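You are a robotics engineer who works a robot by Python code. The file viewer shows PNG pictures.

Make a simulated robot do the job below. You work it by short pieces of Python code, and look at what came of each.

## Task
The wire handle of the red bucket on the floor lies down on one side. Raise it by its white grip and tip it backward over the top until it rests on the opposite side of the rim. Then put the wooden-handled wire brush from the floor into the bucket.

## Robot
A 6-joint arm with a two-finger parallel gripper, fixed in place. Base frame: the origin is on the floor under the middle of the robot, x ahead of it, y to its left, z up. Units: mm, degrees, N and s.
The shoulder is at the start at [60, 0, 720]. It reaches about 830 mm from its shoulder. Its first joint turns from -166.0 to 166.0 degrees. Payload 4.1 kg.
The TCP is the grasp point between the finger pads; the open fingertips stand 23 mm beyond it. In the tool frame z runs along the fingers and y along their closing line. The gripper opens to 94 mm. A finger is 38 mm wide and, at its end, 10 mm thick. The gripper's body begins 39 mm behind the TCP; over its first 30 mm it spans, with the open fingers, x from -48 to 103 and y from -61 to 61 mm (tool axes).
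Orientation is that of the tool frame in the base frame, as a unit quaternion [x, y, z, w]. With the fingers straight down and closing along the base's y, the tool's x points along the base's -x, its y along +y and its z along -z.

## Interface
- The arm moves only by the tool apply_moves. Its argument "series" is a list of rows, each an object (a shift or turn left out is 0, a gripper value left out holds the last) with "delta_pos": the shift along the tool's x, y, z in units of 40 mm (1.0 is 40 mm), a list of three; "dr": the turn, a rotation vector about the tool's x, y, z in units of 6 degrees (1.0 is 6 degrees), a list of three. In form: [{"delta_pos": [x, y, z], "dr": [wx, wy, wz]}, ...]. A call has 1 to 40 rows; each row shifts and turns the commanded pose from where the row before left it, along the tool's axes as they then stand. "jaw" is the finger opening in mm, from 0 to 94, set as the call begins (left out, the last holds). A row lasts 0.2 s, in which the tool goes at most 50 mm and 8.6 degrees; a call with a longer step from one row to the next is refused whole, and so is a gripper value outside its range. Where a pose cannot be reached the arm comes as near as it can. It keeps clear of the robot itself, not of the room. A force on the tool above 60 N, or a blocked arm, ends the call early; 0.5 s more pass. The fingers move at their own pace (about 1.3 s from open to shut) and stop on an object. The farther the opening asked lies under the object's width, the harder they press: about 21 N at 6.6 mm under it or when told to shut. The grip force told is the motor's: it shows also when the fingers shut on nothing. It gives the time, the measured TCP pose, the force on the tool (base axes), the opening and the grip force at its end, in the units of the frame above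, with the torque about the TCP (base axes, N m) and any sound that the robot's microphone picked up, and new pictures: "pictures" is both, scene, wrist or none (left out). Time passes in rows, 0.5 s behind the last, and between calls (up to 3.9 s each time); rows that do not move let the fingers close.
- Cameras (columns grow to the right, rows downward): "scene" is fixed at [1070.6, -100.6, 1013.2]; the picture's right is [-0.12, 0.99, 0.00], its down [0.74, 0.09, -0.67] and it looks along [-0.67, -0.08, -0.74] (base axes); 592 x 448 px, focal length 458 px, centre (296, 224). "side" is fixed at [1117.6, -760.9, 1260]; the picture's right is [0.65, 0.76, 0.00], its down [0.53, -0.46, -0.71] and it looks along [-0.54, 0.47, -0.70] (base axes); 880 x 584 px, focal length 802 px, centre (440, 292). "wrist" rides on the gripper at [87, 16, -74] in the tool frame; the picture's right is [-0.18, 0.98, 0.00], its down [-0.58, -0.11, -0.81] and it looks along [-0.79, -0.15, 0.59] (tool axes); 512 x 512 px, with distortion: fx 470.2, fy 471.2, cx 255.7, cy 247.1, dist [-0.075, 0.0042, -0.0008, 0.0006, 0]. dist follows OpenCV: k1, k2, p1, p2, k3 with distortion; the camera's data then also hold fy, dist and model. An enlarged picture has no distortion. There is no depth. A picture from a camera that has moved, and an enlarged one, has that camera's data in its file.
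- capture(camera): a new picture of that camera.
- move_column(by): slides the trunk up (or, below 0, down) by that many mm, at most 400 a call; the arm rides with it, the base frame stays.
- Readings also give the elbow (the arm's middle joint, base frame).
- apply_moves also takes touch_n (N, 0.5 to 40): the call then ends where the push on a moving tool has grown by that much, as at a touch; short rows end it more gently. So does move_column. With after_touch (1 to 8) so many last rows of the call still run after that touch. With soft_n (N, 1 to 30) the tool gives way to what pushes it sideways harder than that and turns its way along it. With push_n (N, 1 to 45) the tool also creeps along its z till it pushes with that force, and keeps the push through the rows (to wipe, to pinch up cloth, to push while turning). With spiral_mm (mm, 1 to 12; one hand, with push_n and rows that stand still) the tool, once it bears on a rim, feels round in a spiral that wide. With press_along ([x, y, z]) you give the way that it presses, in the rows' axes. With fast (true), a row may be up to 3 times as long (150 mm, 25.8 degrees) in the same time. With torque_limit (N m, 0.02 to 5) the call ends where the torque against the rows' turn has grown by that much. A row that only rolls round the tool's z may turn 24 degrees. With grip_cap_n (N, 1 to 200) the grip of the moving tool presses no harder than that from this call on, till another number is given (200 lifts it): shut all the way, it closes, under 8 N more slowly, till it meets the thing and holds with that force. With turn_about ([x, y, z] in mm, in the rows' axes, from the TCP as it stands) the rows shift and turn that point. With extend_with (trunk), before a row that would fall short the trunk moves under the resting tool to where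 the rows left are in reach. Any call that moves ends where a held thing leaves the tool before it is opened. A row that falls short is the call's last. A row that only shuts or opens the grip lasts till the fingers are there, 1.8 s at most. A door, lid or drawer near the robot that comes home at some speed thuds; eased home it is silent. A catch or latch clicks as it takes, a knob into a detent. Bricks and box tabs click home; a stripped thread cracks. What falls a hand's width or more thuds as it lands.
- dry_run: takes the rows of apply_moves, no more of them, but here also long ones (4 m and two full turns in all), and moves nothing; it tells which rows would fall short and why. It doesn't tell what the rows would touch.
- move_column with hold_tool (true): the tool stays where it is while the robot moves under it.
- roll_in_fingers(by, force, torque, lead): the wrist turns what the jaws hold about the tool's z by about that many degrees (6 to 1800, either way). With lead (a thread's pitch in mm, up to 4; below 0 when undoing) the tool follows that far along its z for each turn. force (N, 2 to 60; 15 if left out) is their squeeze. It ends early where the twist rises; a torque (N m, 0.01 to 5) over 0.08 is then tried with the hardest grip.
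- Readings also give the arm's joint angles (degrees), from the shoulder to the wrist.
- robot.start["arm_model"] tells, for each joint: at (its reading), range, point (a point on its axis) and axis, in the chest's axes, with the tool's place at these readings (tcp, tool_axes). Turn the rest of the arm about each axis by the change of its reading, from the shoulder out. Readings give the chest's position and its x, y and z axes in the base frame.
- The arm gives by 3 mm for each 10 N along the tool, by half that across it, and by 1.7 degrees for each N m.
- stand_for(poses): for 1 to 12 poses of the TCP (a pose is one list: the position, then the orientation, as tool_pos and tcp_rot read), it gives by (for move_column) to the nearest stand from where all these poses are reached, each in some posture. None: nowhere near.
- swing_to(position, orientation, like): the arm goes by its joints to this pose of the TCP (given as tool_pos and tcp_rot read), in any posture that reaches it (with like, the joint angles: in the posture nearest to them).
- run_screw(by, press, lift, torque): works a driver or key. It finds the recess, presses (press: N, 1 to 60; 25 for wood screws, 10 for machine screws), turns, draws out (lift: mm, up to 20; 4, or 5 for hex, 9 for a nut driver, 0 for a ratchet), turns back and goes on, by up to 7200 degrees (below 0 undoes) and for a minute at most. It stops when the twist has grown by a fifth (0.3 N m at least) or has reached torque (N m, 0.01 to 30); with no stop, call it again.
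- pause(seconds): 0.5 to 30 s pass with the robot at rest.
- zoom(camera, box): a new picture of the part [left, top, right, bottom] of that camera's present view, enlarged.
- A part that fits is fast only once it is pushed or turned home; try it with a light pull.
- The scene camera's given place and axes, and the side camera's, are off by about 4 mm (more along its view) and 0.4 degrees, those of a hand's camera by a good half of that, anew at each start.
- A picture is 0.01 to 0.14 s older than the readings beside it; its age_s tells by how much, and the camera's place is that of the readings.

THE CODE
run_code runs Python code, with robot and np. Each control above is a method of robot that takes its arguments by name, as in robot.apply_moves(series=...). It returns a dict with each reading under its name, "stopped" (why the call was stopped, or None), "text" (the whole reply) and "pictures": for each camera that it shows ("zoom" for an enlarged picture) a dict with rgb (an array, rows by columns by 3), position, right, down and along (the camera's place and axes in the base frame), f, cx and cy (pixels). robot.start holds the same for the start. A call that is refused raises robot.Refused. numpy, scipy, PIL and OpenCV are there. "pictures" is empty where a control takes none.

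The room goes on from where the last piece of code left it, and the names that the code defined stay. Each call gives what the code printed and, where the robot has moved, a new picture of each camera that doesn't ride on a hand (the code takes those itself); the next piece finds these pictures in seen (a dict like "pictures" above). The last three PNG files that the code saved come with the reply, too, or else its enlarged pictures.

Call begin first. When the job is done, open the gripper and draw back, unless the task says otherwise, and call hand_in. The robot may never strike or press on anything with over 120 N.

Request:
begin()

```text
The code runs in /workdir/runs/start0.
clock: 0.0
tool_pos: [207.3, -376.4, 533.4]
tcp_rot: [-0.001, 1.0, 0.0, 0.0]
wrist_force: [0.0, -1.1, -0.6]
torque: [-0.02, 0.0, 0.0]
opening: 94.1
finger_force: 0.0
joint angles: [68.6, 30.3, 0.0, 116.3, 0.0, 33.5, -68.6]
elbow: [128.9, -176.6, 970.1]
trunk travel left (down, up): [-150.0, 440.0]
chest position: [-0.8, -0.1, 719.0]
chest axes: [[1.0, -0.0004, 0.0], [0.0004, 1.0, 0.0], [0.0, 0.0, 1.0]]
at 0 s; pictures: scene, side
```

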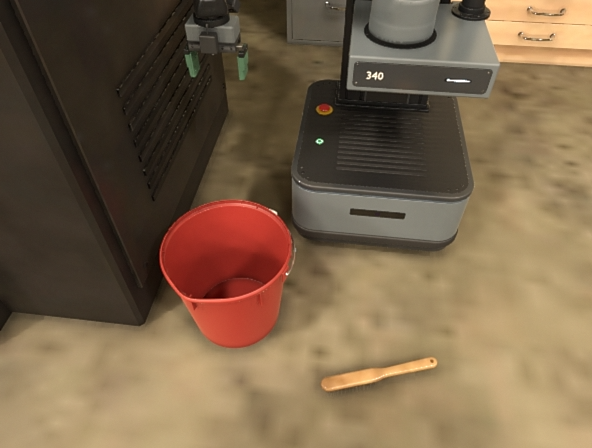

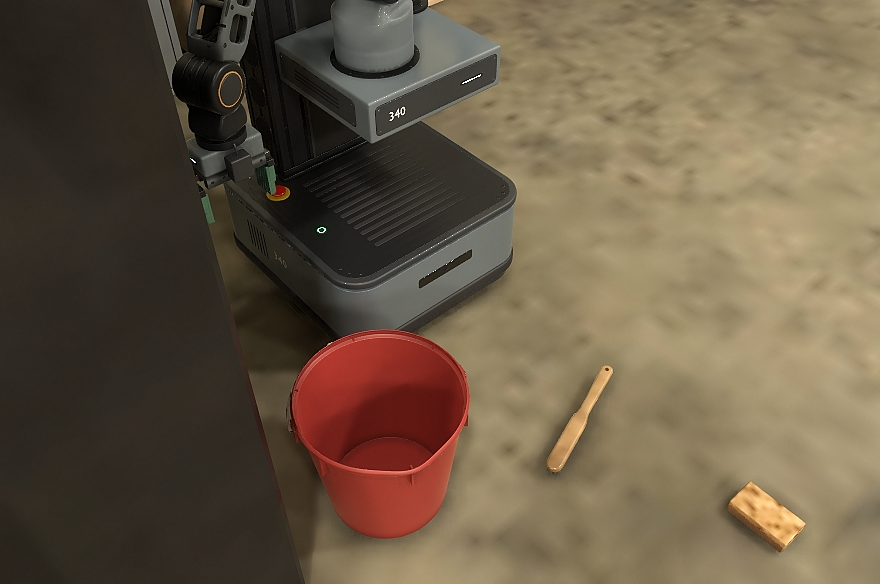

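```python
print(robot.start.keys())
print(robot.start['arm_model'])
from PIL import Image
a=robot.zoom(camera='scene', box=[140,180,320,360]);b=robot.zoom(camera='side', box=[270,310,490,550]);c=robot.capture(camera='wrist')
Image.fromarray(a['pictures']['zoom']['rgb']).save('a.png');Image.fromarray(b['pictures']['zoom']['rgb']).save('b.png');Image.fromarray(c['pictures']['wrist']['rgb']).save('c.png')
for r in (a,b,c):
    for k,v in r['pictures'].items(): print({kk:vv for kk,vv in v.items() if kk!='rgb'}, v['rgb'].shape)
print(c['text'])
```

```text
dict_keys(['stopped', 'text', 'clock', 'tool_pos', 'tcp_rot', 'wrist_force', 'torque', 'opening', 'finger_force', 'joint angles', 'elbow', 'trunk travel left (down, up)', 'chest position', 'chest axes', 'pictures', 'arm_model'])
{'at': [68.59, 30.25, 0.0, 116.29, 0.0, 33.46, -68.57], 'range': [[-164.0, 164.0], [-84.0, 118.0], [0.0, 0.0], [2.0, 147.0], [-164.0, 164.0], [-115.0, 115.0], [-172.0, 172.0]], 'point': [[60.0, 0.0, -160.8], [60.0, 0.0, 0.1], [77.2, -43.9, 81.0], [128.9, -175.5, 251.5], [161.6, -259.0, 181.5], [207.7, -376.6, -9.6], [207.7, -376.6, -79.6]], 'axis': [[0.0, 0.0, -1.0], [0.931, 0.365, 0.0], [0.0, 0.0, 0.0], [0.931, 0.365, 0.0], [0.2012, -0.5133, -0.8343], [0.931, 0.365, 0.0], [0.0, 0.0, -1.0]], 'slides': [False, False, False, False, False, False, False], 'tcp': [207.6, -376.6, -186.6], 'tool_axes': [[-1.0, 0.0004, 0.0], [0.0004, 1.0, 0.0], [0.0, 0.0, -1.0]]}
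{'position': array([1070.6, -100.6, 1013.2]), 'right': array([-0.123 ,  0.9924,  0.    ]), 'down': array([ 0.7351,  0.0911, -0.6718]), 'along': array([-0.6667, -0.0826, -0.7407]), 'f': 1139.1, 'cx': 460.3, 'cy': 109.5, 'age_s': 0.109} (448, 592, 3)
{'position': array([1117.6, -760.9, 1260. ]), 'right': array([0.6549, 0.7557, 0.    ]), 'down': array([ 0.5315, -0.4606, -0.7109]), 'along': array([-0.5373,  0.4656, -0.7033]), 'f': 1952.2, 'cx': 586.0, 'cy': -43.8, 'age_s': 0.081} (584, 880, 3)
{'position': array([ 121.1, -359.7,  607.4]), 'right': array([1.838e-01, 9.830e-01, 3.000e-04]), 'down': array([ 0.5823, -0.1092,  0.8056]), 'along': array([ 0.7919, -0.1479, -0.5925]), 'f': 470.2, 'cx': 255.7, 'cy': 247.1, 'fy': 471.2, 'dist': array([-0.075 ,  0.0042, -0.0008,  0.0006,  0.    ]), 'model': 'radial', 'age_s': 0.083} (512, 512, 3)
taken
at 0 s; pictures: a.png, b.png, c.png
```

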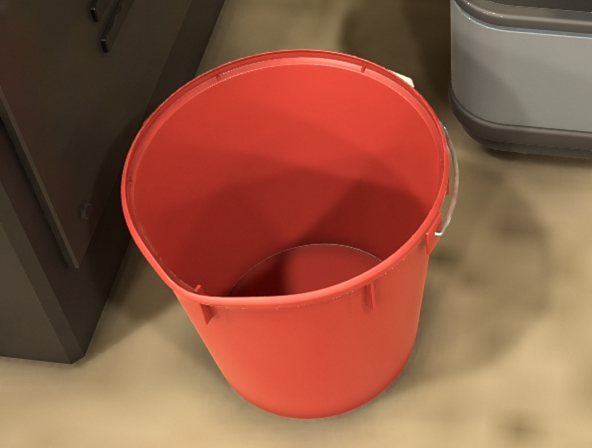

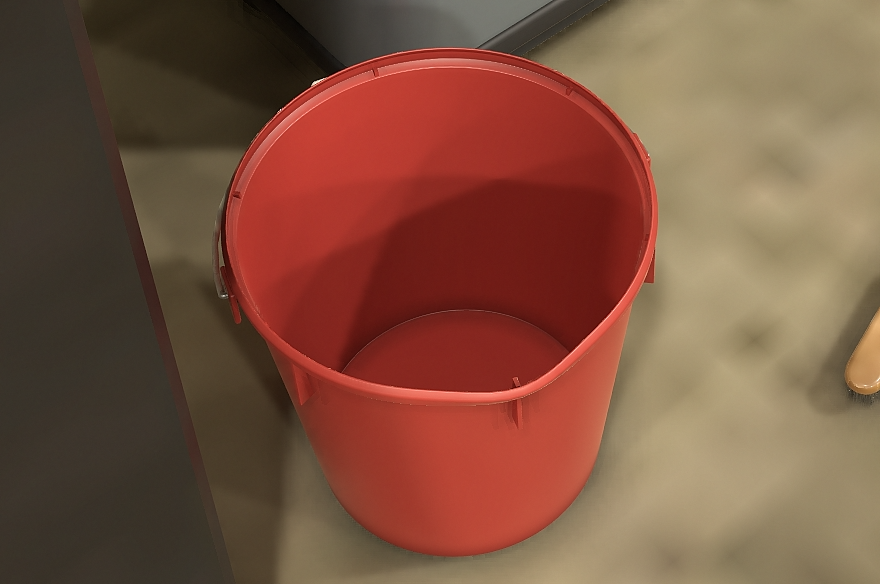

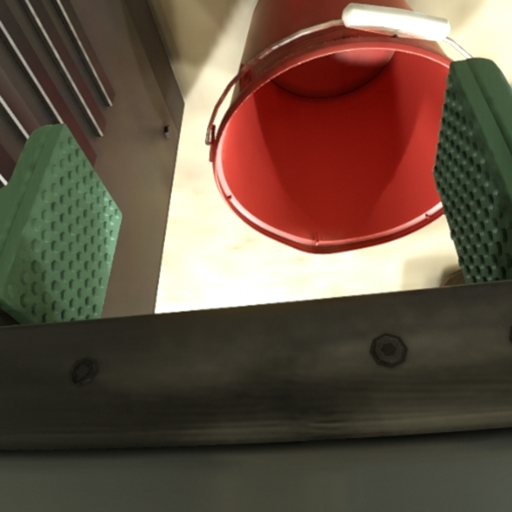

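```python
import cv2
from scipy.spatial.transform import Rotation as R
from scipy.optimize import least_squares
np.set_printoptions(precision=1,suppress=True)
def ray(p,u,v):
    fx=p['f'];fy=p.get('fy',fx)
    if 'dist' in p and p['dist'] is not None:
        K=np.array([[fx,0,p['cx']],[0,fy,p['cy']],[0,0,1.]])
        x,y=cv2.undistortPoints(np.array([[[u,v]]],float),K,np.array(p['dist'],float))[0,0]
    else: x,y=(u-p['cx'])/fx,(v-p['cy'])/fy
    d=np.array(p['along'])+x*np.array(p['right'])+y*np.array(p['down'])
    return np.array(p['position'],float),d/np.linalg.norm(d)
def onz(p,u,v,z):
    o,d=ray(p,u,v);return o+d*(z-o[2])/d[2]
def proj(p,X):
    X=np.atleast_2d(X)-np.array(p['position'])
    c=np.stack([X@p['right'],X@p['down'],X@p['along']],1)
    x=c[:,0]/c[:,2];y=c[:,1]/c[:,2]
    if 'dist' in p and p['dist'] is not None:
        k1,k2,p1,p2,k3=p['dist'];r2=x*x+y*y;s=1+k1*r2+k2*r2*r2+k3*r2**3
        x,y=x*s+2*p1*x*y+p2*(r2+2*x*x),y*s+p1*(r2+2*y*y)+2*p2*x*y
    return np.stack([p['f']*x+p['cx'],p.get('fy',p['f'])*y+p['cy']],1)
def tri(*obs):
    A=np.zeros((3,3));b=np.zeros(3);rs=[]
    for p,u,v in obs:
        o,d=ray(p,u,v);M=np.eye(3)-np.outer(d,d);A+=M;b+=M@o;rs.append((o,M))
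    X=np.linalg.solve(A,b);return X,[round(float(np.linalg.norm(M@(X-o))),1) for o,M in rs]
def save(p,n): Image.fromarray(p['rgb']).save(n)
def Z(cam,box,n=None):
    p=robot.zoom(camera=cam,box=box)['pictures']['zoom']
    if n: save(p,n)
    return p
sc0=a['pictures']['zoom'];sd0=b['pictures']['zoom'];w0=c['pictures']['wrist']
wz0=Z('wrist',[190,0,490,300],'a.png')
print(tri((sc0,440,234),(sd0,652,283)))
print(tri((sd0,226,296),(w0,210,141)))
print(tri((sc0,197,290),(sd0,516,382),(w0,316,240)))
```

```text
(array([ 520.4, -199.9,  185. ]), [37.1, 37.1])
(array([ 422.6, -460.6,  244.6]), [1.9, 1.9])
(array([ 598. , -368.3,  251.5]), [3.0, 4.7, 3.5])
at 0 s; pictures: a.png
```

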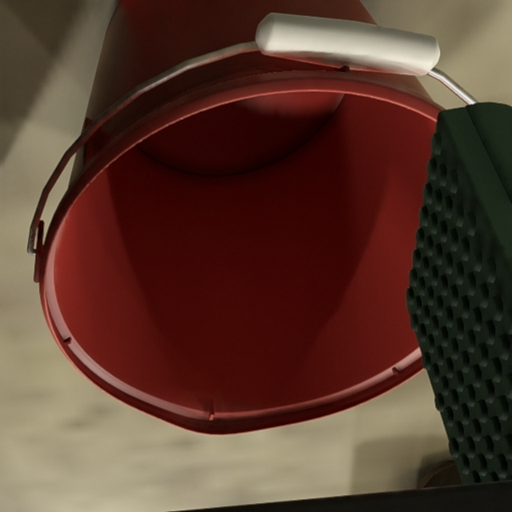

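```python
S0=robot.start['pictures']['scene'];D0=robot.start['pictures']['side']
print('cab corner',onz(S0,143,325,0),onz(S0,228,112,0),onz(S0,10,312,0))
print('base', onz(S0,293,180,200),onz(S0,310,244,20),onz(S0,445,249,20))
print('brush',tri((S0,323,384),(D0,553,468)),tri((S0,433,362),(D0,607,370)))
pts={'sc':(sc0,[(122,190),(135,140),(170,97),(230,64),(300,50),(370,62),(420,97),(445,140),(448,190),(425,235),(380,274),(320,298)]),
'sd':(sd0,[(226,230),(240,165),(290,104),(360,63),(450,49),(540,65),(610,110),(650,170),(658,220),(640,280),(250,320),(300,366)]),
'w':(wz0,[(41,290),(55,225),(100,163),(170,116),(260,86),(340,82),(410,97),(70,360),(120,398)])}
def res(x):
    r=[]
    for k,(p,L) in pts.items():
        for u,v in L:
            X=onz(p,u,v,x[2]);r.append(np.hypot(X[0]-x[0],X[1]-x[1])-x[3])
    return r
s=least_squares(res,[470,-340,260,130]);print(s.x,np.array(res(s.x)))
print('grip',tri((sc0,408,79),(wz0,438,53)),tri((sd0,316,81),(wz0,260,32)))
```

```text
cab corner [ 542.5 -549.9    0. ] [-385.6 -544.2    0. ] [ 548.2 -898.7    0. ]
base [ 184.7 -218.3  200. ] [ 247.3 -162.8   20. ] [219. 213.  20.]
brush (array([653. , -92.7,  40.2]), [1.6, 1.6]) (array([570.4, 149.3,  41.7]), [3.5, 3.5])
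[ 471.8 -323.4  260.2  139.7] [-0.2 -1.4 -2.3 -4.5 -3.1 -3.2 -4.8 -3.2  0.7  1.4  1.9  1.8 -1.9  1.5
  3.4  6.2  4.8  3.2  0.4 -0.5 -1.2 -3.8 -0.3 -0.8  3.2  2.1  1.5  0.2
 -0.4 -1.2 -1.8  2.3 -0.1]
grip (array([ 343. , -239.9,  240.9]), [0.3, 0.3]) (array([ 314.9, -319.1,  248.5]), [6.0, 6.0])
at 0 s; pictures: none, as the robot has not moved
```

```python
st={'r':robot.start}
def pose():
    r=st['r'];return np.array(r['tool_pos'],float),R.from_quat(r['tcp_rot'])
def rows_for(way,start=None):
    p,q=start or pose();rows=[]
    for P,Q in way:
        P=np.array(P,float)
        rows.append({'delta_pos':(q.inv().apply(P-p)/40).tolist(),'dr':(np.degrees((q.inv()*Q).as_rotvec())/6).tolist()});p,q=P,Q
    return rows
def line(P,Q=None,step=25,ang=5,start=None):
    p,q=start or pose();P=np.array(P,float)
    if Q is None:Q=q
    rv=(q.inv()*Q).as_rotvec()
    n=max(1,int(np.ceil(max(np.linalg.norm(P-p)/step,np.degrees(np.linalg.norm(rv))/ang))))
    return [(p+(P-p)*i/n,q*R.from_rotvec(rv*i/n)) for i in range(1,n+1)]
def show(r):
    print('stop',r['stopped'],'| pos',np.array(r['tool_pos']),'rot',r['tcp_rot'],'F',r['wrist_force'],'T',r['torque'],'open',r['opening'],'gf',r['finger_force'],'J',r['joint angles'], 'snd', r.get('sound'))
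def run(way,quiet=False,**kw):
    rows=rows_for(way)
    for i in range(0,len(rows),40):
        r=robot.apply_moves(series=rows[i:i+40],**kw);st['r']=r
        if r['stopped']:break
    if not quiet or r['stopped']:show(r)
    return r
def go(P,Q=None,step=25,ang=5,**kw): return run(line(P,Q,step,ang),**kw)
def dry(way,start=None):
    return robot.dry_run(series=rows_for(way,start))['text']
def axes(z,x):
    z=np.array(z,float);z/=np.linalg.norm(z);x=np.array(x,float);x-=z*(x@z);x/=np.linalg.norm(x)
    return R.from_matrix(np.stack([x,np.cross(z,x),z],1))
def W(n=None):
    p=robot.capture(camera='wrist')['pictures']['wrist']
    if n:save(p,n)
    return p
Qd=axes([0,0,-1],[-1,0,0])
print(dry(line([290,-290,400],Qd)))
r=go([290,-290,400],Qd);print(r['text'])
w1=W('a.png');wz1=Z('wrist',[106,0,406,300],'b.png')
```

```text
every row is in reach
stop None | pos [ 292.3 -290.8  399.6] rot [-0.001, 1.0, 0.0, 0.0] F [0.1, 0.2, -0.5] T [-0.02, 0.0, -0.01] open 94.1 gf 0.0 J [51.4, 49.4, 0.0, 117.5, -0.3, 13.1, -51.1] snd None
clock: 2.1
tool_pos: [292.3, -290.8, 399.6]
tcp_rot: [-0.001, 1.0, 0.0, 0.0]
wrist_force: [0.1, 0.2, -0.5]
torque: [-0.02, 0.0, -0.01]
opening: 94.1
finger_force: 0.0
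joint angles: [51.4, 49.4, 0.0, 117.5, -0.3, 13.1, -51.1]
elbow: [222.6, -203.7, 898.5]
joints allow a turn about the tool's z of: [220.0, -120.0]
trunk travel left (down, up): [-150.0, 440.0]
chest position: [-0.8, -0.1, 719.1]
chest axes: [[1.0, 0.0, 0.0], [0.0, 1.0, 0.0001], [0.0, -0.0001, 1.0]]
at 2 s; pictures: scene, side, a.png, b.png
```

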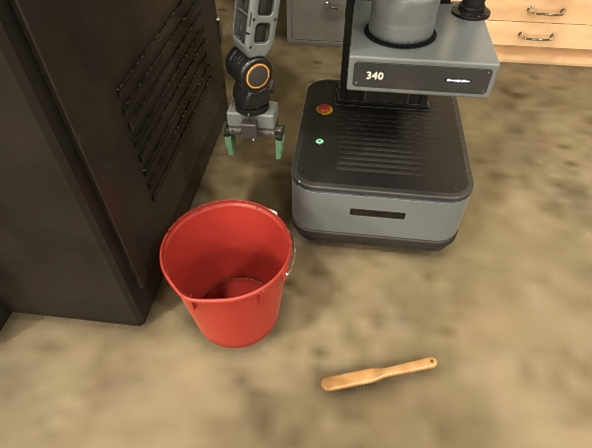

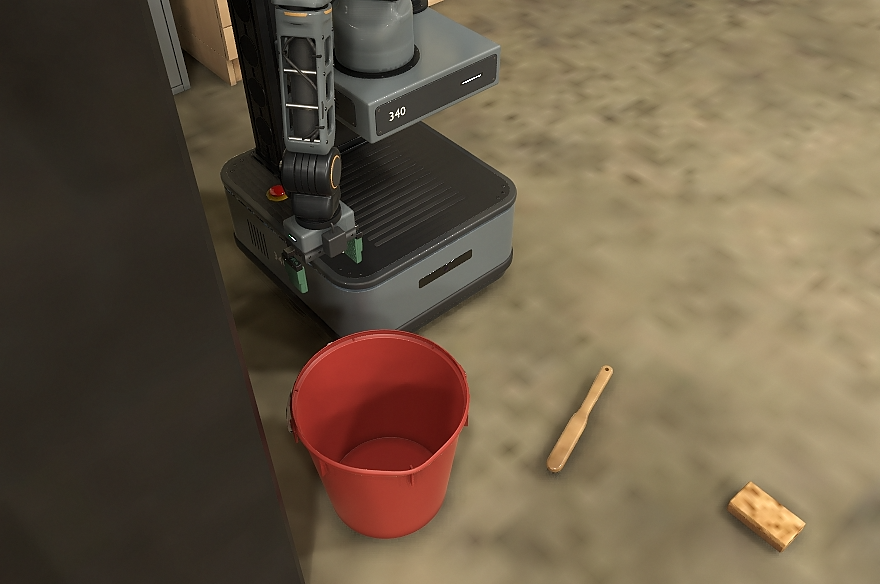

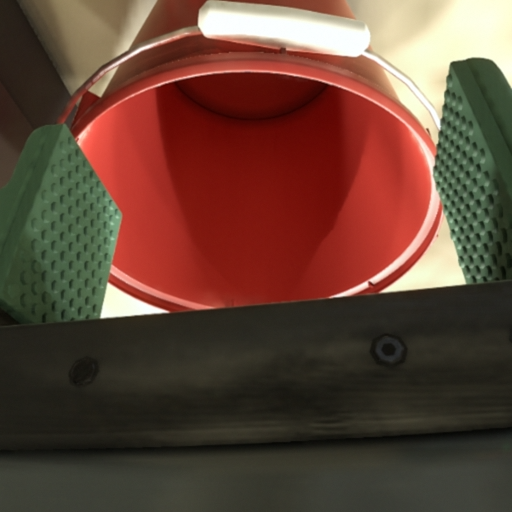

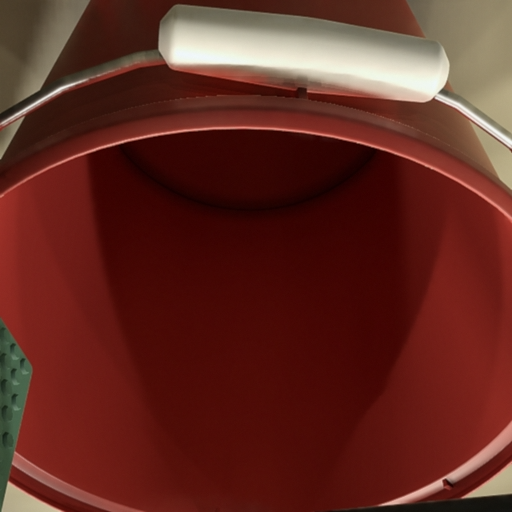

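```python
print('gripL',tri((wz0,258,34),(wz1,160,38)),'gripR',tri((wz0,438,55),(wz1,447,72)))
CAM=np.array([87,16,-74.])
def tilt(az,t):
    # tool z: down, leaning by t degrees toward azimuth az; tool x is opposite to az at t=0
    u=np.array([np.cos(np.radians(az)),np.sin(np.radians(az)),0]);t=np.radians(t)
    return axes(u*np.sin(t)+np.array([0,0,-np.cos(t)]),-u*np.cos(t)+np.array([0,0,-np.sin(t)]))
Q=tilt(-10,-38);P=np.array([335,-280,540])-Q.apply(CAM);print(P)
print(dry(line(P,Q)))
r=go(P,Q)
w2=W('a.png');wz2=Z('wrist',[106,0,406,300],'b.png')
```

```text
gripL (array([ 319.8, -325. ,  238.6]), [0.9, 0.9]) gripR (array([ 344.4, -239.8,  242.4]), [1.1, 1.1])
[ 354.9 -299.8  428.1]
every row is in reach
stop None | pos [ 352.8 -300.6  428.2] rot [0.084, 0.941, 0.028, -0.325] F [-1.2, 0.3, 1.0] T [-0.01, -0.01, -0.01] open 94.1 gf 0.1 J [38.5, 63.3, 0.0, 83.0, -18.3, 69.2, -16.2] snd None
at 4 s; pictures: scene, side, a.png, b.png
```

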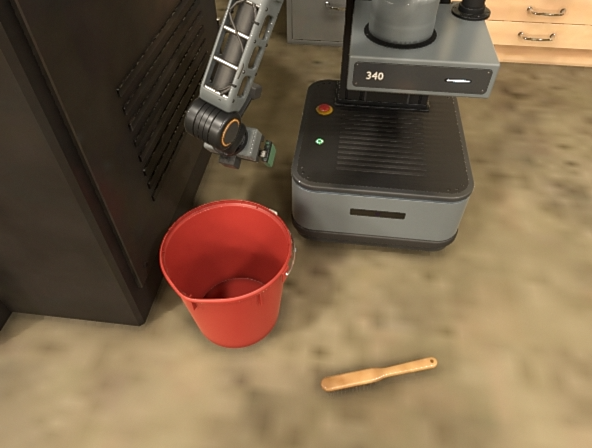

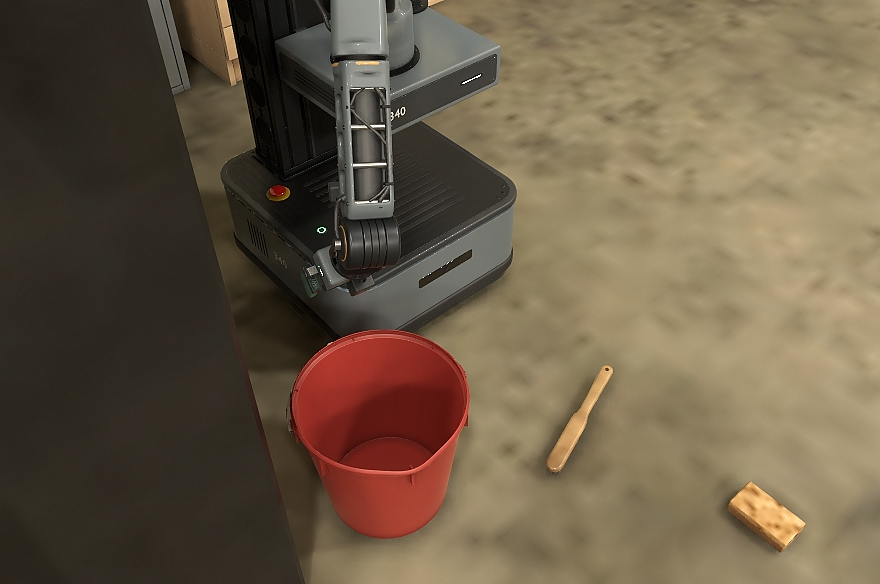

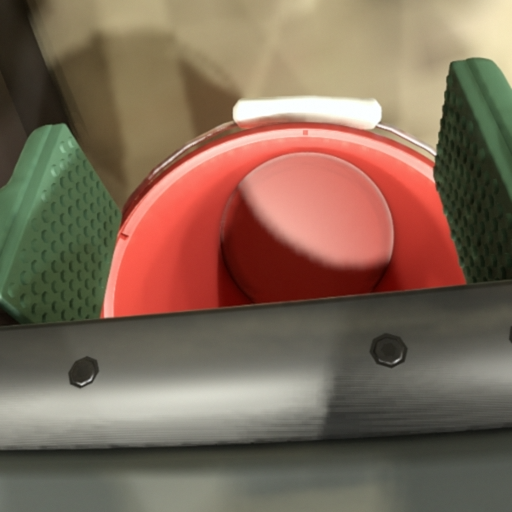

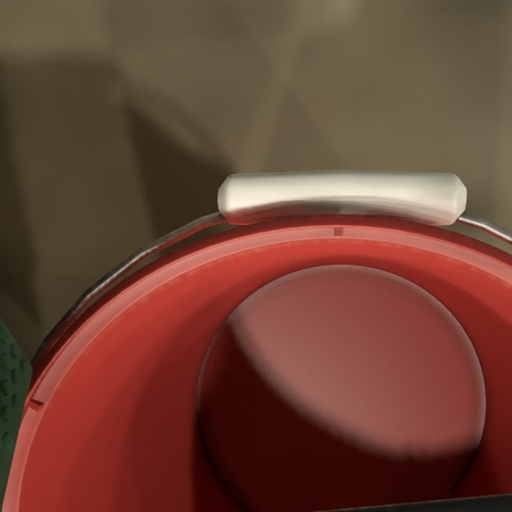

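```python
print('gripL',tri((wz0,258,34),(wz1,160,38),(wz2,219,199)),'gripR',tri((wz0,438,55),(wz1,447,72),(wz2,466,198)))
# view from the +y side
Q=tilt(-60,0);P=np.array([390,-90,400.])
print(dry(line([380,-200,440],tilt(-30,-10))))
r=go([380,-200,440],tilt(-30,-10))
print(dry(line(P,Q)))
r=go(P,Q)
w3=W('a.png');wz3=Z('wrist',[106,0,406,300],'b.png')
```

```text
gripL (array([ 319.3, -325.3,  239.7]), [1.0, 1.0, 0.6]) gripR (array([ 347.6, -239.1,  237.3]), [1.5, 1.0, 0.9])
every row is in reach
stop None | pos [ 379.8 -198.8  438.5] rot [0.259, 0.962, 0.024, -0.085] F [-0.5, 0.2, 0.1] T [0.05, -0.01, -0.02] open 94.1 gf 0.0 J [32.0, 45.7, 0.0, 112.6, -0.2, 31.8, -1.6] snd None
every row is in reach
stop None | pos [389.9 -88.3 401.4] rot [0.5, 0.866, 0.001, 0.002] F [-0.3, 0.3, 0.1] T [-0.01, -0.03, 0.0] open 94.1 gf 0.1 J [15.1, 47.1, 0.0, 123.9, 0.8, 8.8, 44.1] snd None
at 8 s; pictures: scene, side, a.png, b.png
```

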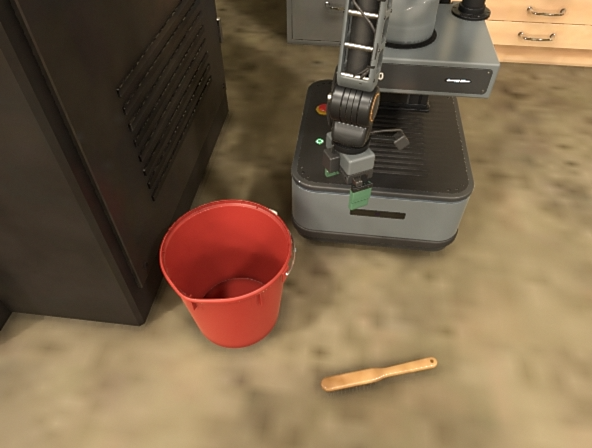

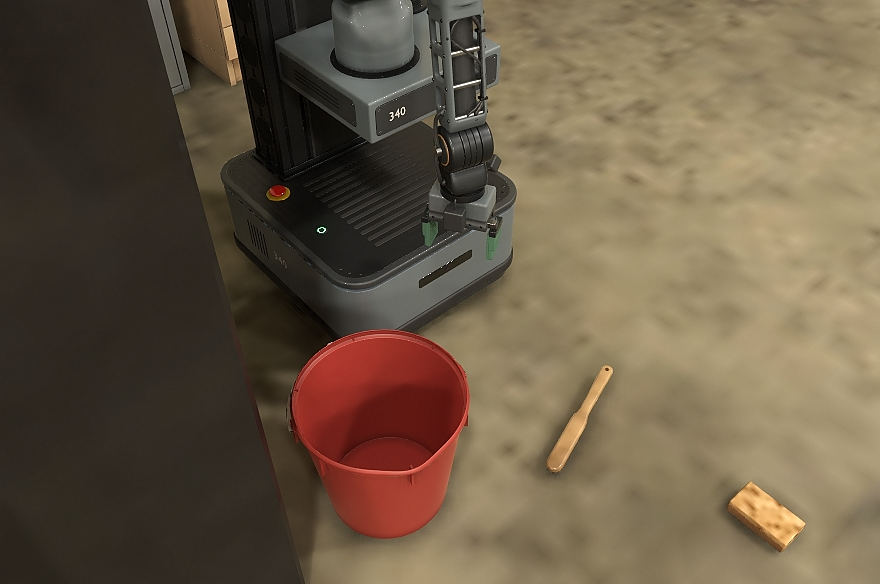

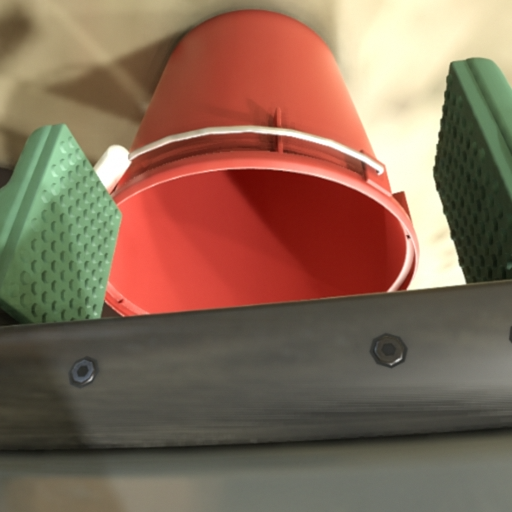

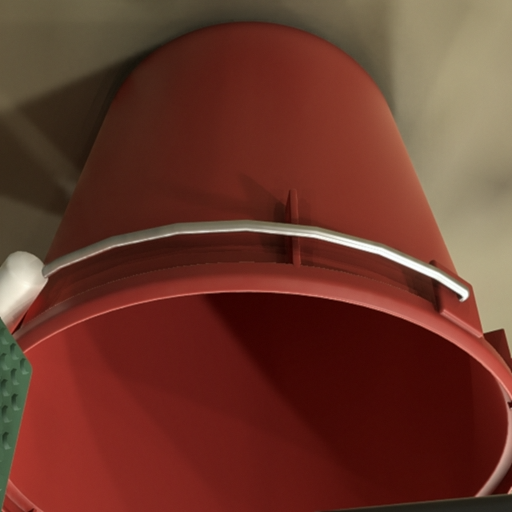

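```python
Q=tilt(-108,5);P=np.array([545,-70,370.])
print(dry(line(P,Q)))
r=go(P,Q)
w4=W('a.png');wz4=Z('wrist',[106,0,406,300],'b.png')
```

```text
every row is in reach
stop None | pos [545.9 -70.6 369. ] rot [0.808, 0.587, -0.038, 0.024] F [-0.2, -1.1, 0.2] T [-0.02, 0.04, 0.0] open 94.1 gf 0.0 J [6.5, 64.5, 0.0, 86.1, -9.6, 31.1, 109.8] snd None
at 10 s; pictures: scene, side, a.png, b.png
```

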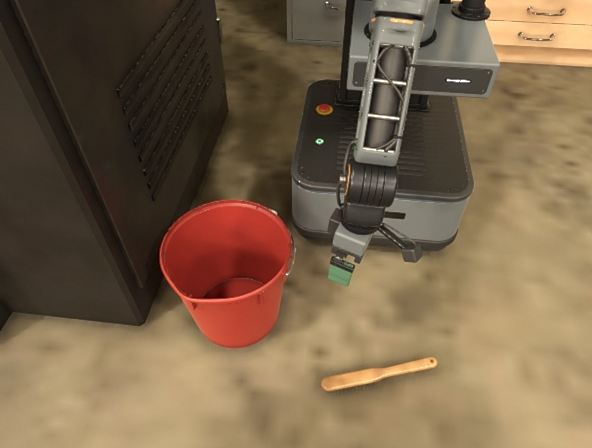

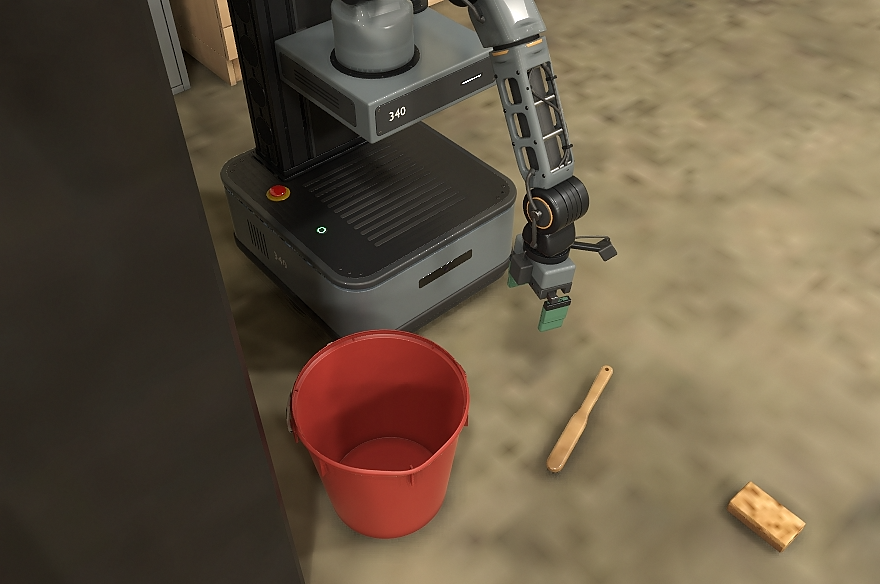

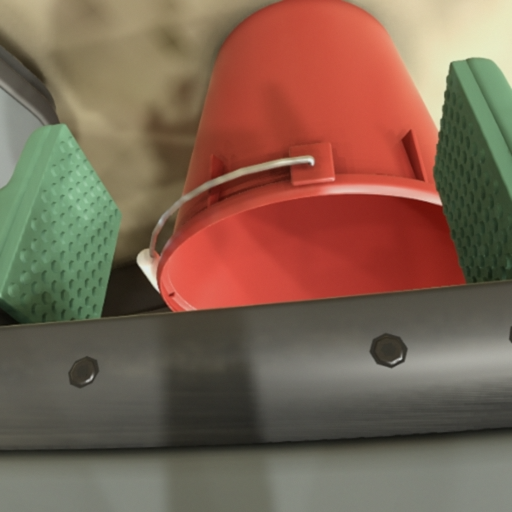

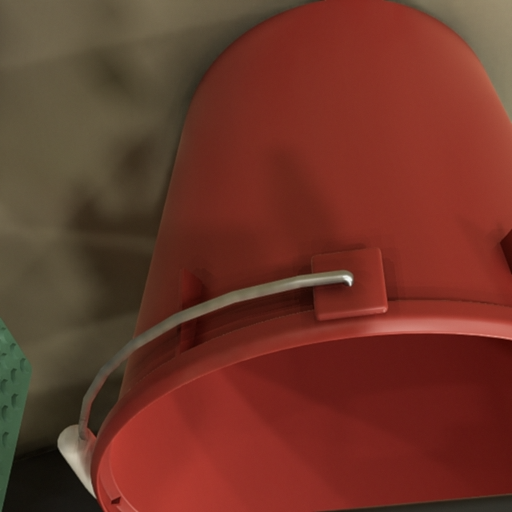

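```python
pv1=tri((wz3,465,294),(wz4,348,277));print('pivot+y elbow',pv1, tri((wz3,465,294),(wz4,348,277),(sc0,440,234)))
pv2=tri((sd0,224,296),(wz0,32,249));print('pivot-y',pv2)
print('gripR wire',tri((wz0,434,71),(wz1,440,94),(wz2,464,220),(wz3,45,270),(wz4,84,434)))
print('gripL wire',tri((wz0,257,45),(wz1,161,57),(wz2,220,216)))
# inner top edge of the rim
pts={'w0':(wz0,[(46,290),(60,225),(104,166),(172,120),(260,90),(340,91),(410,108)]),
'w1':(wz1,[(3,196),(100,147),(240,128),(400,152),(508,222)]),
'w3':(wz3,[(30,358),(120,311),(240,292),(380,308),(470,354)]),
'w4':(wz4,[(102,470),(150,403),(250,357),(400,333),(505,339)])}
s=least_squares(res,[470,-340,260,130]);print(s.x,np.array(res(s.x)))
pts={'w2':(wz2,[(5,500),(30,385),(100,305),(200,237),(330,214),(440,226),(505,252)])}
for u,v in pts['w2'][1]:
    X=onz(wz2,u,v,s.x[2]-2);print(X,np.hypot(*(X[:2]-s.x[:2])))
print('grip outer edge', [onz(wz2,u,v,239) for u,v in [(235,174),(340,171),(450,173),(235,224),(450,224)]])
```

```text
pivot+y elbow (array([ 517.7, -190.8,  244. ]), [0.9, 0.9]) (array([ 518. , -188.1,  245.2]), [1.8, 1.9, 2.6])
pivot-y (array([ 422.5, -462.1,  245.8]), [2.2, 2.2])
gripR wire (array([ 354.3, -241. ,  237.9]), [1.7, 1.2, 1.9, 2.2, 0.6])
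gripL wire (array([ 325. , -326.5,  239.8]), [1.6, 1.0, 1.1])
[ 470.5 -328.7  262.8  134.6] [-0.5  0.1  0.9  1.5  3.   1.2  1.3 -1.6 -1.2 -1.7 -0.4 -1.7 -2.  -0.2
  0.8  2.4  1.6 -0.4 -0.3 -0.8 -1.  -1. ]
[ 402.2 -443.5  260.8] 133.58757991369367
[ 361.5 -414.6  260.8] 138.7526497571398
[ 341.5 -377.   260.8] 137.6777447978665
[ 330.4 -333.4  260.8] 140.22434613424
[ 337.4 -287.7  260.8] 139.33688795726448
[ 352.9 -253.5  260.8] 139.56919565074392
[ 368.1 -235.2  260.8] 138.72334220285518
grip outer edge [array([ 312.8, -317.4,  239. ]), array([ 324.3, -280.4,  239. ]), array([ 337.6, -243.4,  239. ]), array([ 329.8, -323.2,  239. ]), array([ 354.9, -247.9,  239. ])]
at 10 s; pictures: none, as the robot has not moved
```

```python
C=np.array([470.3,-327.5,244.5]);az=np.radians(-19.1)
U=np.array([np.cos(az),np.sin(az),0]);A=np.array([-np.sin(az),np.cos(az),0]);K=np.array([0,0,1.])
RH=144.3
def G(ph,r=None): ph=np.radians(ph);return C+(r or RH)*(-np.cos(ph)*U+np.sin(ph)*K)
def Qt(t): t=np.radians(t);return axes(U*np.sin(t)-K*np.cos(t),A)
def loc(X): X=np.array(X)-C;return np.array([X@U,X@A,X[2]+C[2]])
def PQ(P,Q): return list(map(float,P))+list(map(float,Q.as_quat()))
def hook(Rr,z,t,w):
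    # TCP for lower pad's tip corner at radius Rr (near side), height z
    Q=Qt(t);X=C-Rr*U;X[2]=z
    return X-Q.apply([0,-w/2,23]),Q
for name,L in {'hook50':[hook(144,219,50,52)],'hook60':[hook(144,219,60,52)],'far20':[(G(166),Qt(20))],'far10':[(G(166),Qt(10))],'far0':[(G(166),Qt(0))],'both':[hook(144,219,50,52),(G(90),Qt(10)),(G(166),Qt(15))]}.items():
    print(name,robot.stand_for(poses=[PQ(*x) for x in L])['text'])
print('base',tri((S0,319,141),(D0,321,230)),tri((S0,350,211),(D0,420,282)),tri((S0,405,216),(D0,471,255)))
print('chest',tri((S0,348,91),(D0,372,144)),tri((S0,349,63),(D0,373,108)),tri((S0,498,66),(D0,500,47)))
print('base corner',[onz(D0,u,v,190) for u,v in [(300,255),(330,283),(350,290),(375,286),(440,250)]])
```

```text
hook50 by: 0.0
hook60 by: None
far20 by: None
far10 by: None
far0 by: None
both by: None
base (array([  75.7, -160.3,  254.5]), [4.1, 4.1]) (array([255.7, -62.7, 183.2]), [5.4, 5.4]) (array([248.5,  76. , 170.6]), [2.0, 2.0])
chest (array([173.6, -95.6, 471.8]), [5.1, 5.1]) (array([187.5, -98.4, 547.2]), [7.4, 7.4]) (array([177.7, 196.9, 552.2]), [4.7, 4.7])
base corner [array([  38.7, -194.4,  190. ]), array([ 143.4, -195.9,  190. ]), array([ 184. , -178.3,  190. ]), array([ 206.5, -135.7,  190. ]), array([209.8,  25.8, 190. ])]
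at 10 s; pictures: scene, side
```

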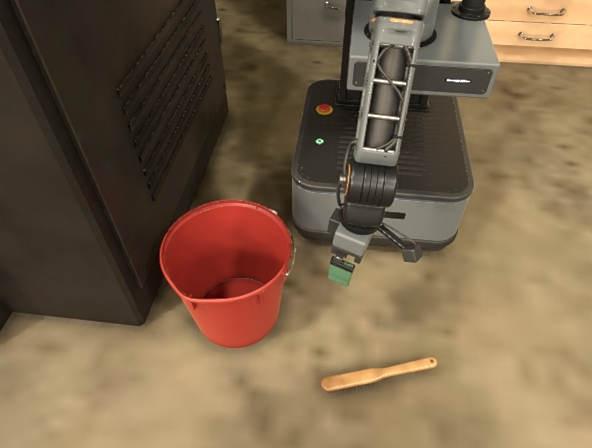

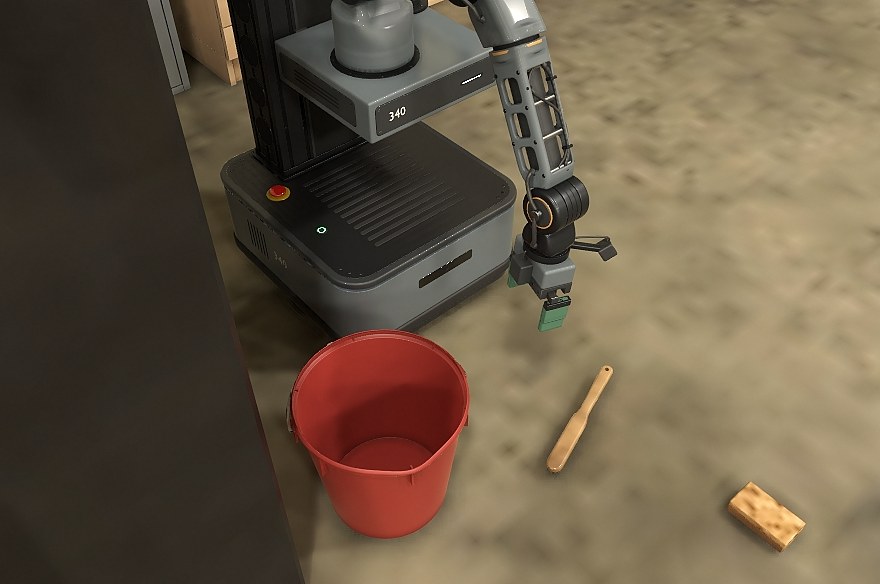

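```python
for ph in (20,60,90,120,140,155,166,175):
    print(ph,G(ph),[(t,robot.stand_for(poses=[PQ(G(ph),Qt(t))])['text'][3:]) for t in (0,15,25,30,40,50,60)])
for t in (40,45,50,55): print(t,robot.stand_for(poses=[PQ(*hook(144,219,t,52)),PQ(G(166),Qt(35))])['text'])
print(robot.stand_for(poses=[PQ([610,20,25],tilt(-70,0))])['text'],robot.stand_for(poses=[PQ([600,50,25],tilt(0,25))])['text'])
```

```text
20 [ 342.2 -283.1  293.9] [(0, ' 0.0'), (15, ' 0.0'), (25, ' 0.0'), (30, ' 0.0'), (40, ' 0.0'), (50, ' 0.0'), (60, ' 0.0')]
60 [ 402.1 -303.9  369.5] [(0, ' 0.0'), (15, ' 0.0'), (25, ' 0.0'), (30, ' 0.0'), (40, ' 0.0'), (50, ' 0.0'), (60, ' 0.0')]
90 [ 470.3 -327.5  388.8] [(0, ' -100.0'), (15, ' 0.0'), (25, ' 0.0'), (30, ' 0.0'), (40, ' 0.0'), (50, ' 0.0'), (60, ' 0.0')]
120 [ 538.5 -351.1  369.5] [(0, ' -100.0'), (15, ' -100.0'), (25, ' -100.0'), (30, ' -100.0'), (40, ' -100.0'), (50, ' 0.0'), (60, ' 0.0')]
140 [ 574.8 -363.7  337.3] [(0, ' None'), (15, ' -100.0'), (25, ' -100.0'), (30, ' -100.0'), (40, ' -100.0'), (50, ' -100.0'), (60, ' -100.0')]
155 [ 593.9 -370.3  305.5] [(0, ' None'), (15, ' None'), (25, ' -100.0'), (30, ' -100.0'), (40, ' -100.0'), (50, ' -100.0'), (60, ' -100.0')]
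166 [ 602.6 -373.3  279.4] [(0, ' None'), (15, ' None'), (25, ' -100.0'), (30, ' -100.0'), (40, ' -100.0'), (50, ' -100.0'), (60, ' -100.0')]
175 [ 606.1 -374.5  257.1] [(0, ' None'), (15, ' None'), (25, ' None'), (30, ' -100.0'), (40, ' -100.0'), (50, ' -100.0'), (60, ' -100.0')]
40 by: -100.0
45 by: -100.0
50 by: -100.0
55 by: -100.0
by: None by: None
at 10 s; pictures: scene, side
```

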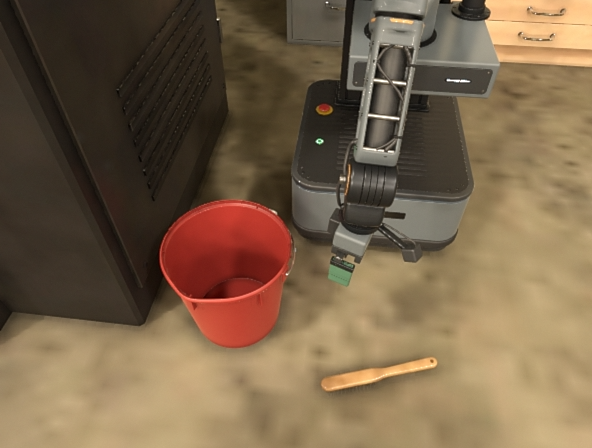

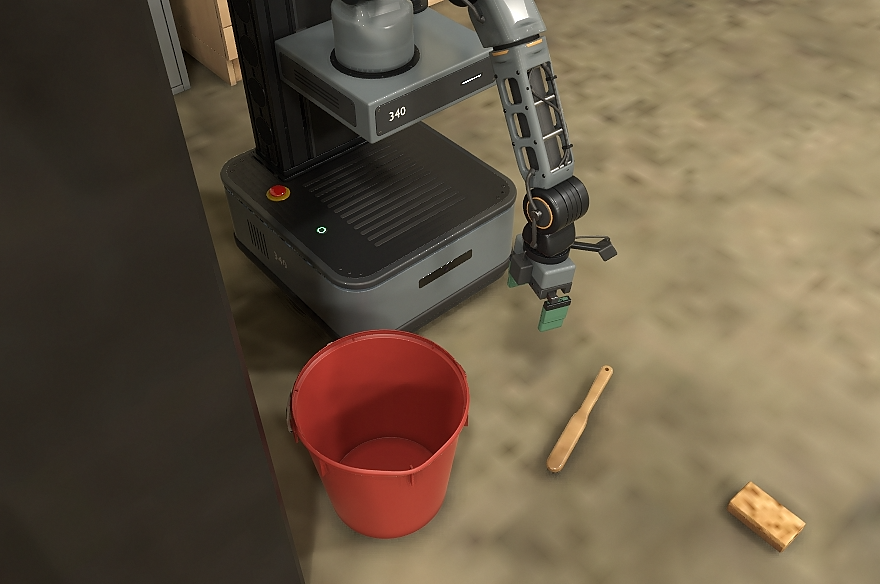

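```python
r=robot.move_column(by=-150,hold_tool=True);st['r']=r;print(r['text'])
P1,Q1=hook(175,330,50,52);print(P1)
P2,_=hook(175,225,50,52);P3,_=hook(144,219,50,52)
way=[(np.array([450,-200,400.]),Qt(20)),(P1,Q1),(P2,Q1),(P3,Q1),(G(20),Q1),(G(55),Qt(45)),(G(90),Qt(40)),(G(120),Qt(35)),(G(145),Qt(30)),(G(166),Qt(30))]
print(dry(way))
for t in (10,15,20,25): print(t,dry(way+[(G(166),Qt(t))]))
```

```text
clock: 13.2
tool_pos: [545.8, -70.6, 369.5]
tcp_rot: [0.807, 0.588, -0.038, 0.024]
wrist_force: [-0.8, 0.5, -0.3]
torque: [0.01, 0.03, -0.01]
opening: 94.1
finger_force: 0.1
joint angles: [6.5, 43.5, 0.0, 94.4, -7.1, 43.6, 106.6]
elbow: [299.9, -26.7, 771.4]
trunk travel left (down, up): [0.0, 590.0]
chest position: [-0.6, -0.5, 569.0]
chest axes: [[1.0, 0.0, 0.0], [0.0, 1.0, 0.0], [0.0, 0.0, 1.0]]
[ 304.1 -269.9  364.7]
would fall short: row 2, 3, 4 (row 2: the arm can't take that pose from this posture; short by 139.0 mm and 25.0 degrees; another posture of the arm reaches the last pose; with extend_with the robot looks for a place from which the rows are in reach)
10 would fall short: row 2, 3, 4 (row 2: the arm can't take that pose from this posture; short by 139.0 mm and 25.0 degrees; another posture of the arm reaches the last pose; with extend_with the robot looks for a place from which the rows are in reach)
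15 would fall short: row 2, 3, 4 (row 2: the arm can't take that pose from this posture; short by 139.0 mm and 25.0 degrees; another posture of the arm reaches the last pose; with extend_with the robot looks for a place from which the rows are in reach)
20 would fall short: row 2, 3, 4 (row 2: the arm can't take that pose from this posture; short by 139.0 mm and 25.0 degrees; another posture of the arm reaches the last pose; with extend_with the robot looks for a place from which the rows are in reach)
25 would fall short: row 2, 3, 4 (row 2: the arm can't take that pose from this posture; short by 139.0 mm and 25.0 degrees; another posture of the arm reaches the last pose; with extend_with the robot looks for a place from which the rows are in reach)
at 13 s; pictures: scene, side
```

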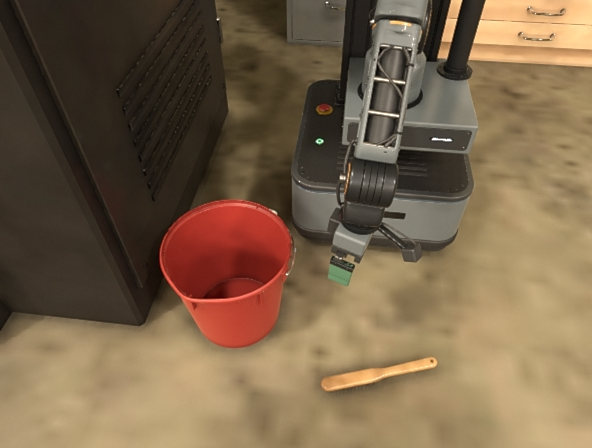

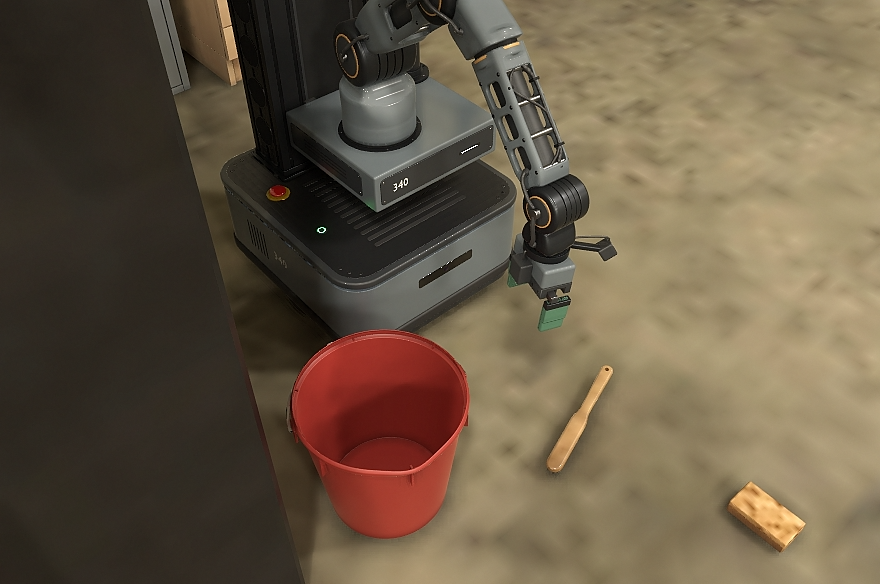

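```python
AM=robot.start['arm_model'];idx=[0,1,3,4,5,6]
def fk(j,cz=569.):
    T=np.eye(4)
    for i,ji in zip(idx,j):
        ax=np.array(AM['axis'][i],float);ax/=np.linalg.norm(ax);pt=np.array(AM['point'][i],float)
        Rm=R.from_rotvec(ax*np.radians(ji-AM['at'][i])).as_matrix();M=np.eye(4);M[:3,:3]=Rm;M[:3,3]=pt-Rm@pt;T=T@M
    p=T[:3,:3]@np.array(AM['tcp'])+T[:3,3]+np.array([-0.6,0,cz])
    return p,R.from_matrix(T[:3,:3]@np.array(AM['tool_axes']).T)
def J(): return np.array(st['r']['joint angles'])[idx]
print(fk(J())[0],fk(J())[1].as_quat().round(3).tolist())
def ik(P,Q,j0,cz=569.):
    def f(j):
        p,q=fk(j,cz);return np.r_[p-P,200*(q.inv()*Q).as_rotvec()]
    s=least_squares(f,j0);return s.x,np.linalg.norm(s.fun)
def track(way,j0,cz=569.):
    j=np.array(j0,float);prev=fk(j,cz)
    for P,Q in way:
        for p,q in line(P,Q,30,8,start=prev): j,e=ik(p,q,j,cz)
        prev=(P,Q);print(np.array(P),j,round(e,1))
    return j
_=track(way,J())
```

```text
[544.5 -70.3 368.6] [0.808, 0.588, -0.037, 0.024]
[ 450. -200.  400.] [ 28.4  26.2 121.9  14.8  12.5  66.8] 0.0
[ 304.1 -269.9  364.7] [ 62.7  32.5 144.2 134.4  47.7 -86.9] 0.0
[ 304.1 -269.9  259.7] [ 62.7  56.5 134.1 141.5  58.  -98.6] 0.0
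[ 333.4 -280.1  253.7] [ 58.3  57.5 129.6 144.1  55.6 -95.4] 0.0
[ 342.2 -283.1  293.9] [ 57.1  49.2 132.8 143.   51.6 -91.6] 0.0
[ 392.1 -300.4  362.7] [ 50.4  35.5 128.8 136.7  32.4 -74.8] 0.0
[ 470.3 -327.5  388.8] [ 43.7  37.1 112.3 112.9  16.9 -43.2] 0.0
[ 538.5 -351.1  369.5] [39.7 47.9 92.7 62.3 13.2 11.2] 0.0
[ 582.  -366.2  327.3] [37.5 60.3 74.5 29.5 18.8 45.7] 0.0
[ 602.6 -373.3  279.4] [36.9 70.4 63.5 27.3 19.4 48.5] 0.0
at 13 s; pictures: none, as the robot has not moved
```

```python
def dense(way,step=30,ang=6,start=None):
    prev=start or pose();out=[]
    for P,Q in way: out+=line(P,Q,step,ang,start=prev);prev=(np.array(P,float),Q)
    return out
Q1=Qt(50)
P1,_=hook(158,290,50,52);P2,_=hook(165,235,50,52)
wa=[(np.array([500,-290,400.]),Qt(20)),(np.array([440,-315,380.]),Qt(48)),(P1,Q1),(P2,Q1),(P3,Q1)]
_=track(wa,J())
print(dry(wa))
d=dense(wa,45,8);print(len(d),dry(d))
wb=[(G(20),Q1),(G(55),Qt(50)),(G(90),Qt(50)),(G(120),Qt(45)),(G(145),Qt(35)),(G(166),Qt(30))]
print(dry(wa+wb))
for t in (10,15,20,25): print(t,dry(wa+wb+[(G(166),Qt(t))]))
```

```text
[ 500. -290.  400.] [ 35.2  37.5 101.   14.1  22.8  61.8] 0.0
[ 440. -315.  380.] [ 46.7  36.6 121.6 136.6  30.1 -70. ] 0.0
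[ 320.1 -275.5  324.7] [ 60.2  42.2 138.8 139.5  50.8 -90.9] 0.0
[ 313.5 -273.2  269.7] [ 61.2  54.3 134.1 141.9  56.4 -96.7] 0.0
[ 333.4 -280.1  253.7] [ 58.3  57.5 129.6 144.1  55.6 -95.4] 0.0
would fall short: row 4, 5 (row 4: the arm would meet the robot's body; short by 8.0 mm and 0.0 degrees; another posture of the arm reaches the last pose; with extend_with the robot looks for a place from which the rows are in reach)
17 would fall short: row 16 (row 16: the arm would meet the robot's body; short by 7.0 mm and 0.0 degrees; another posture of the arm reaches the last pose; with extend_with the robot looks for a place from which the rows are in reach)
would fall short: row 4, 5 (row 4: the arm would meet the robot's body; short by 8.0 mm and 0.0 degrees; another posture of the arm reaches the last pose; with extend_with the robot looks for a place from which the rows are in reach)
10 would fall short: row 4, 5 (row 4: the arm would meet the robot's body; short by 8.0 mm and 0.0 degrees; another posture of the arm reaches the last pose; with extend_with the robot looks for a place from which the rows are in reach)
15 would fall short: row 4, 5 (row 4: the arm would meet the robot's body; short by 8.0 mm and 0.0 degrees; another posture of the arm reaches the last pose; with extend_with the robot looks for a place from which the rows are in reach)
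20 would fall short: row 4, 5 (row 4: the arm would meet the robot's body; short by 8.0 mm and 0.0 degrees; another posture of the arm reaches the last pose; with extend_with the robot looks for a place from which the rows are in reach)
25 would fall short: row 4, 5 (row 4: the arm would meet the robot's body; short by 8.0 mm and 0.0 degrees; another posture of the arm reaches the last pose; with extend_with the robot looks for a place from which the rows are in reach)
at 13 s; pictures: scene, side
```

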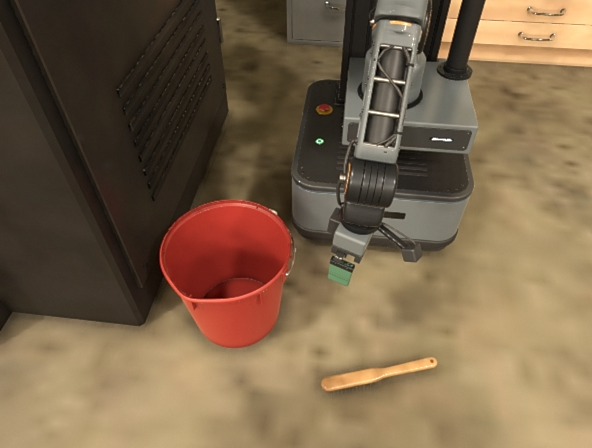

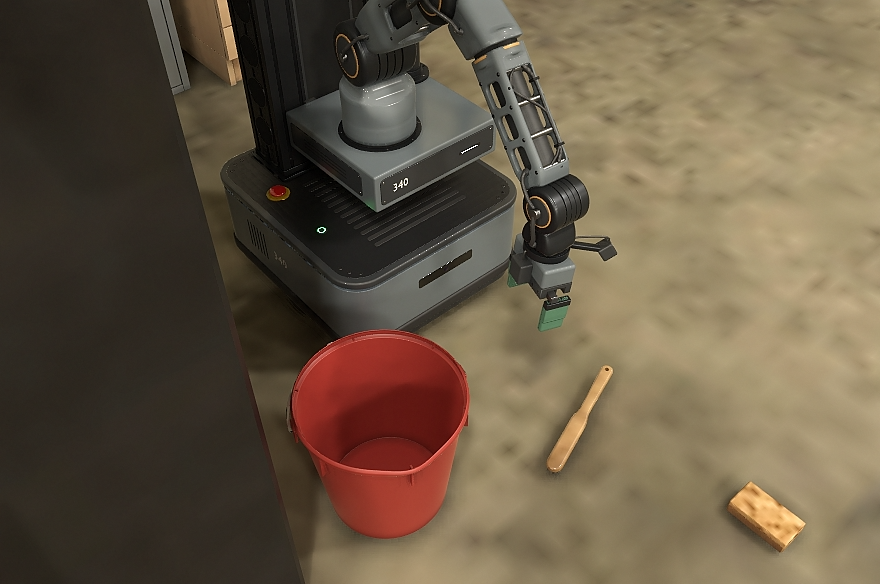

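```python
r=go([500,-290,400.],Qt(20),jaw=54)
for t in (42,45,48,50):
    Q1=Qt(t)
    wa=[(np.array([440,-315,380.]),Q1),hook(156,290,t,54),hook(156,235,t,54),hook(144,219,t,54)]
    print(t,dry(wa))
wa=[(np.array([440,-315,380.]),Qt(45)),hook(156,290,45,54)]
for t in (10,15,20,25): print(t,dry(wa+wb+[(G(166),Qt(t))]))
```

```text
stop None | pos [ 497.9 -290.2  401.7] rot [0.801, 0.572, 0.102, 0.144] F [0.1, 0.3, -0.1] T [0.02, 0.0, 0.02] open 54.1 gf 0.0 J [35.5, 37.2, 0.0, 101.8, 14.9, 22.1, 60.6] snd None
42 every row is in reach
45 every row is in reach
48 every row is in reach
50 every row is in reach
10 every row is in reach
15 every row is in reach
20 every row is in reach
25 every row is in reach
at 16 s; pictures: scene, side
```

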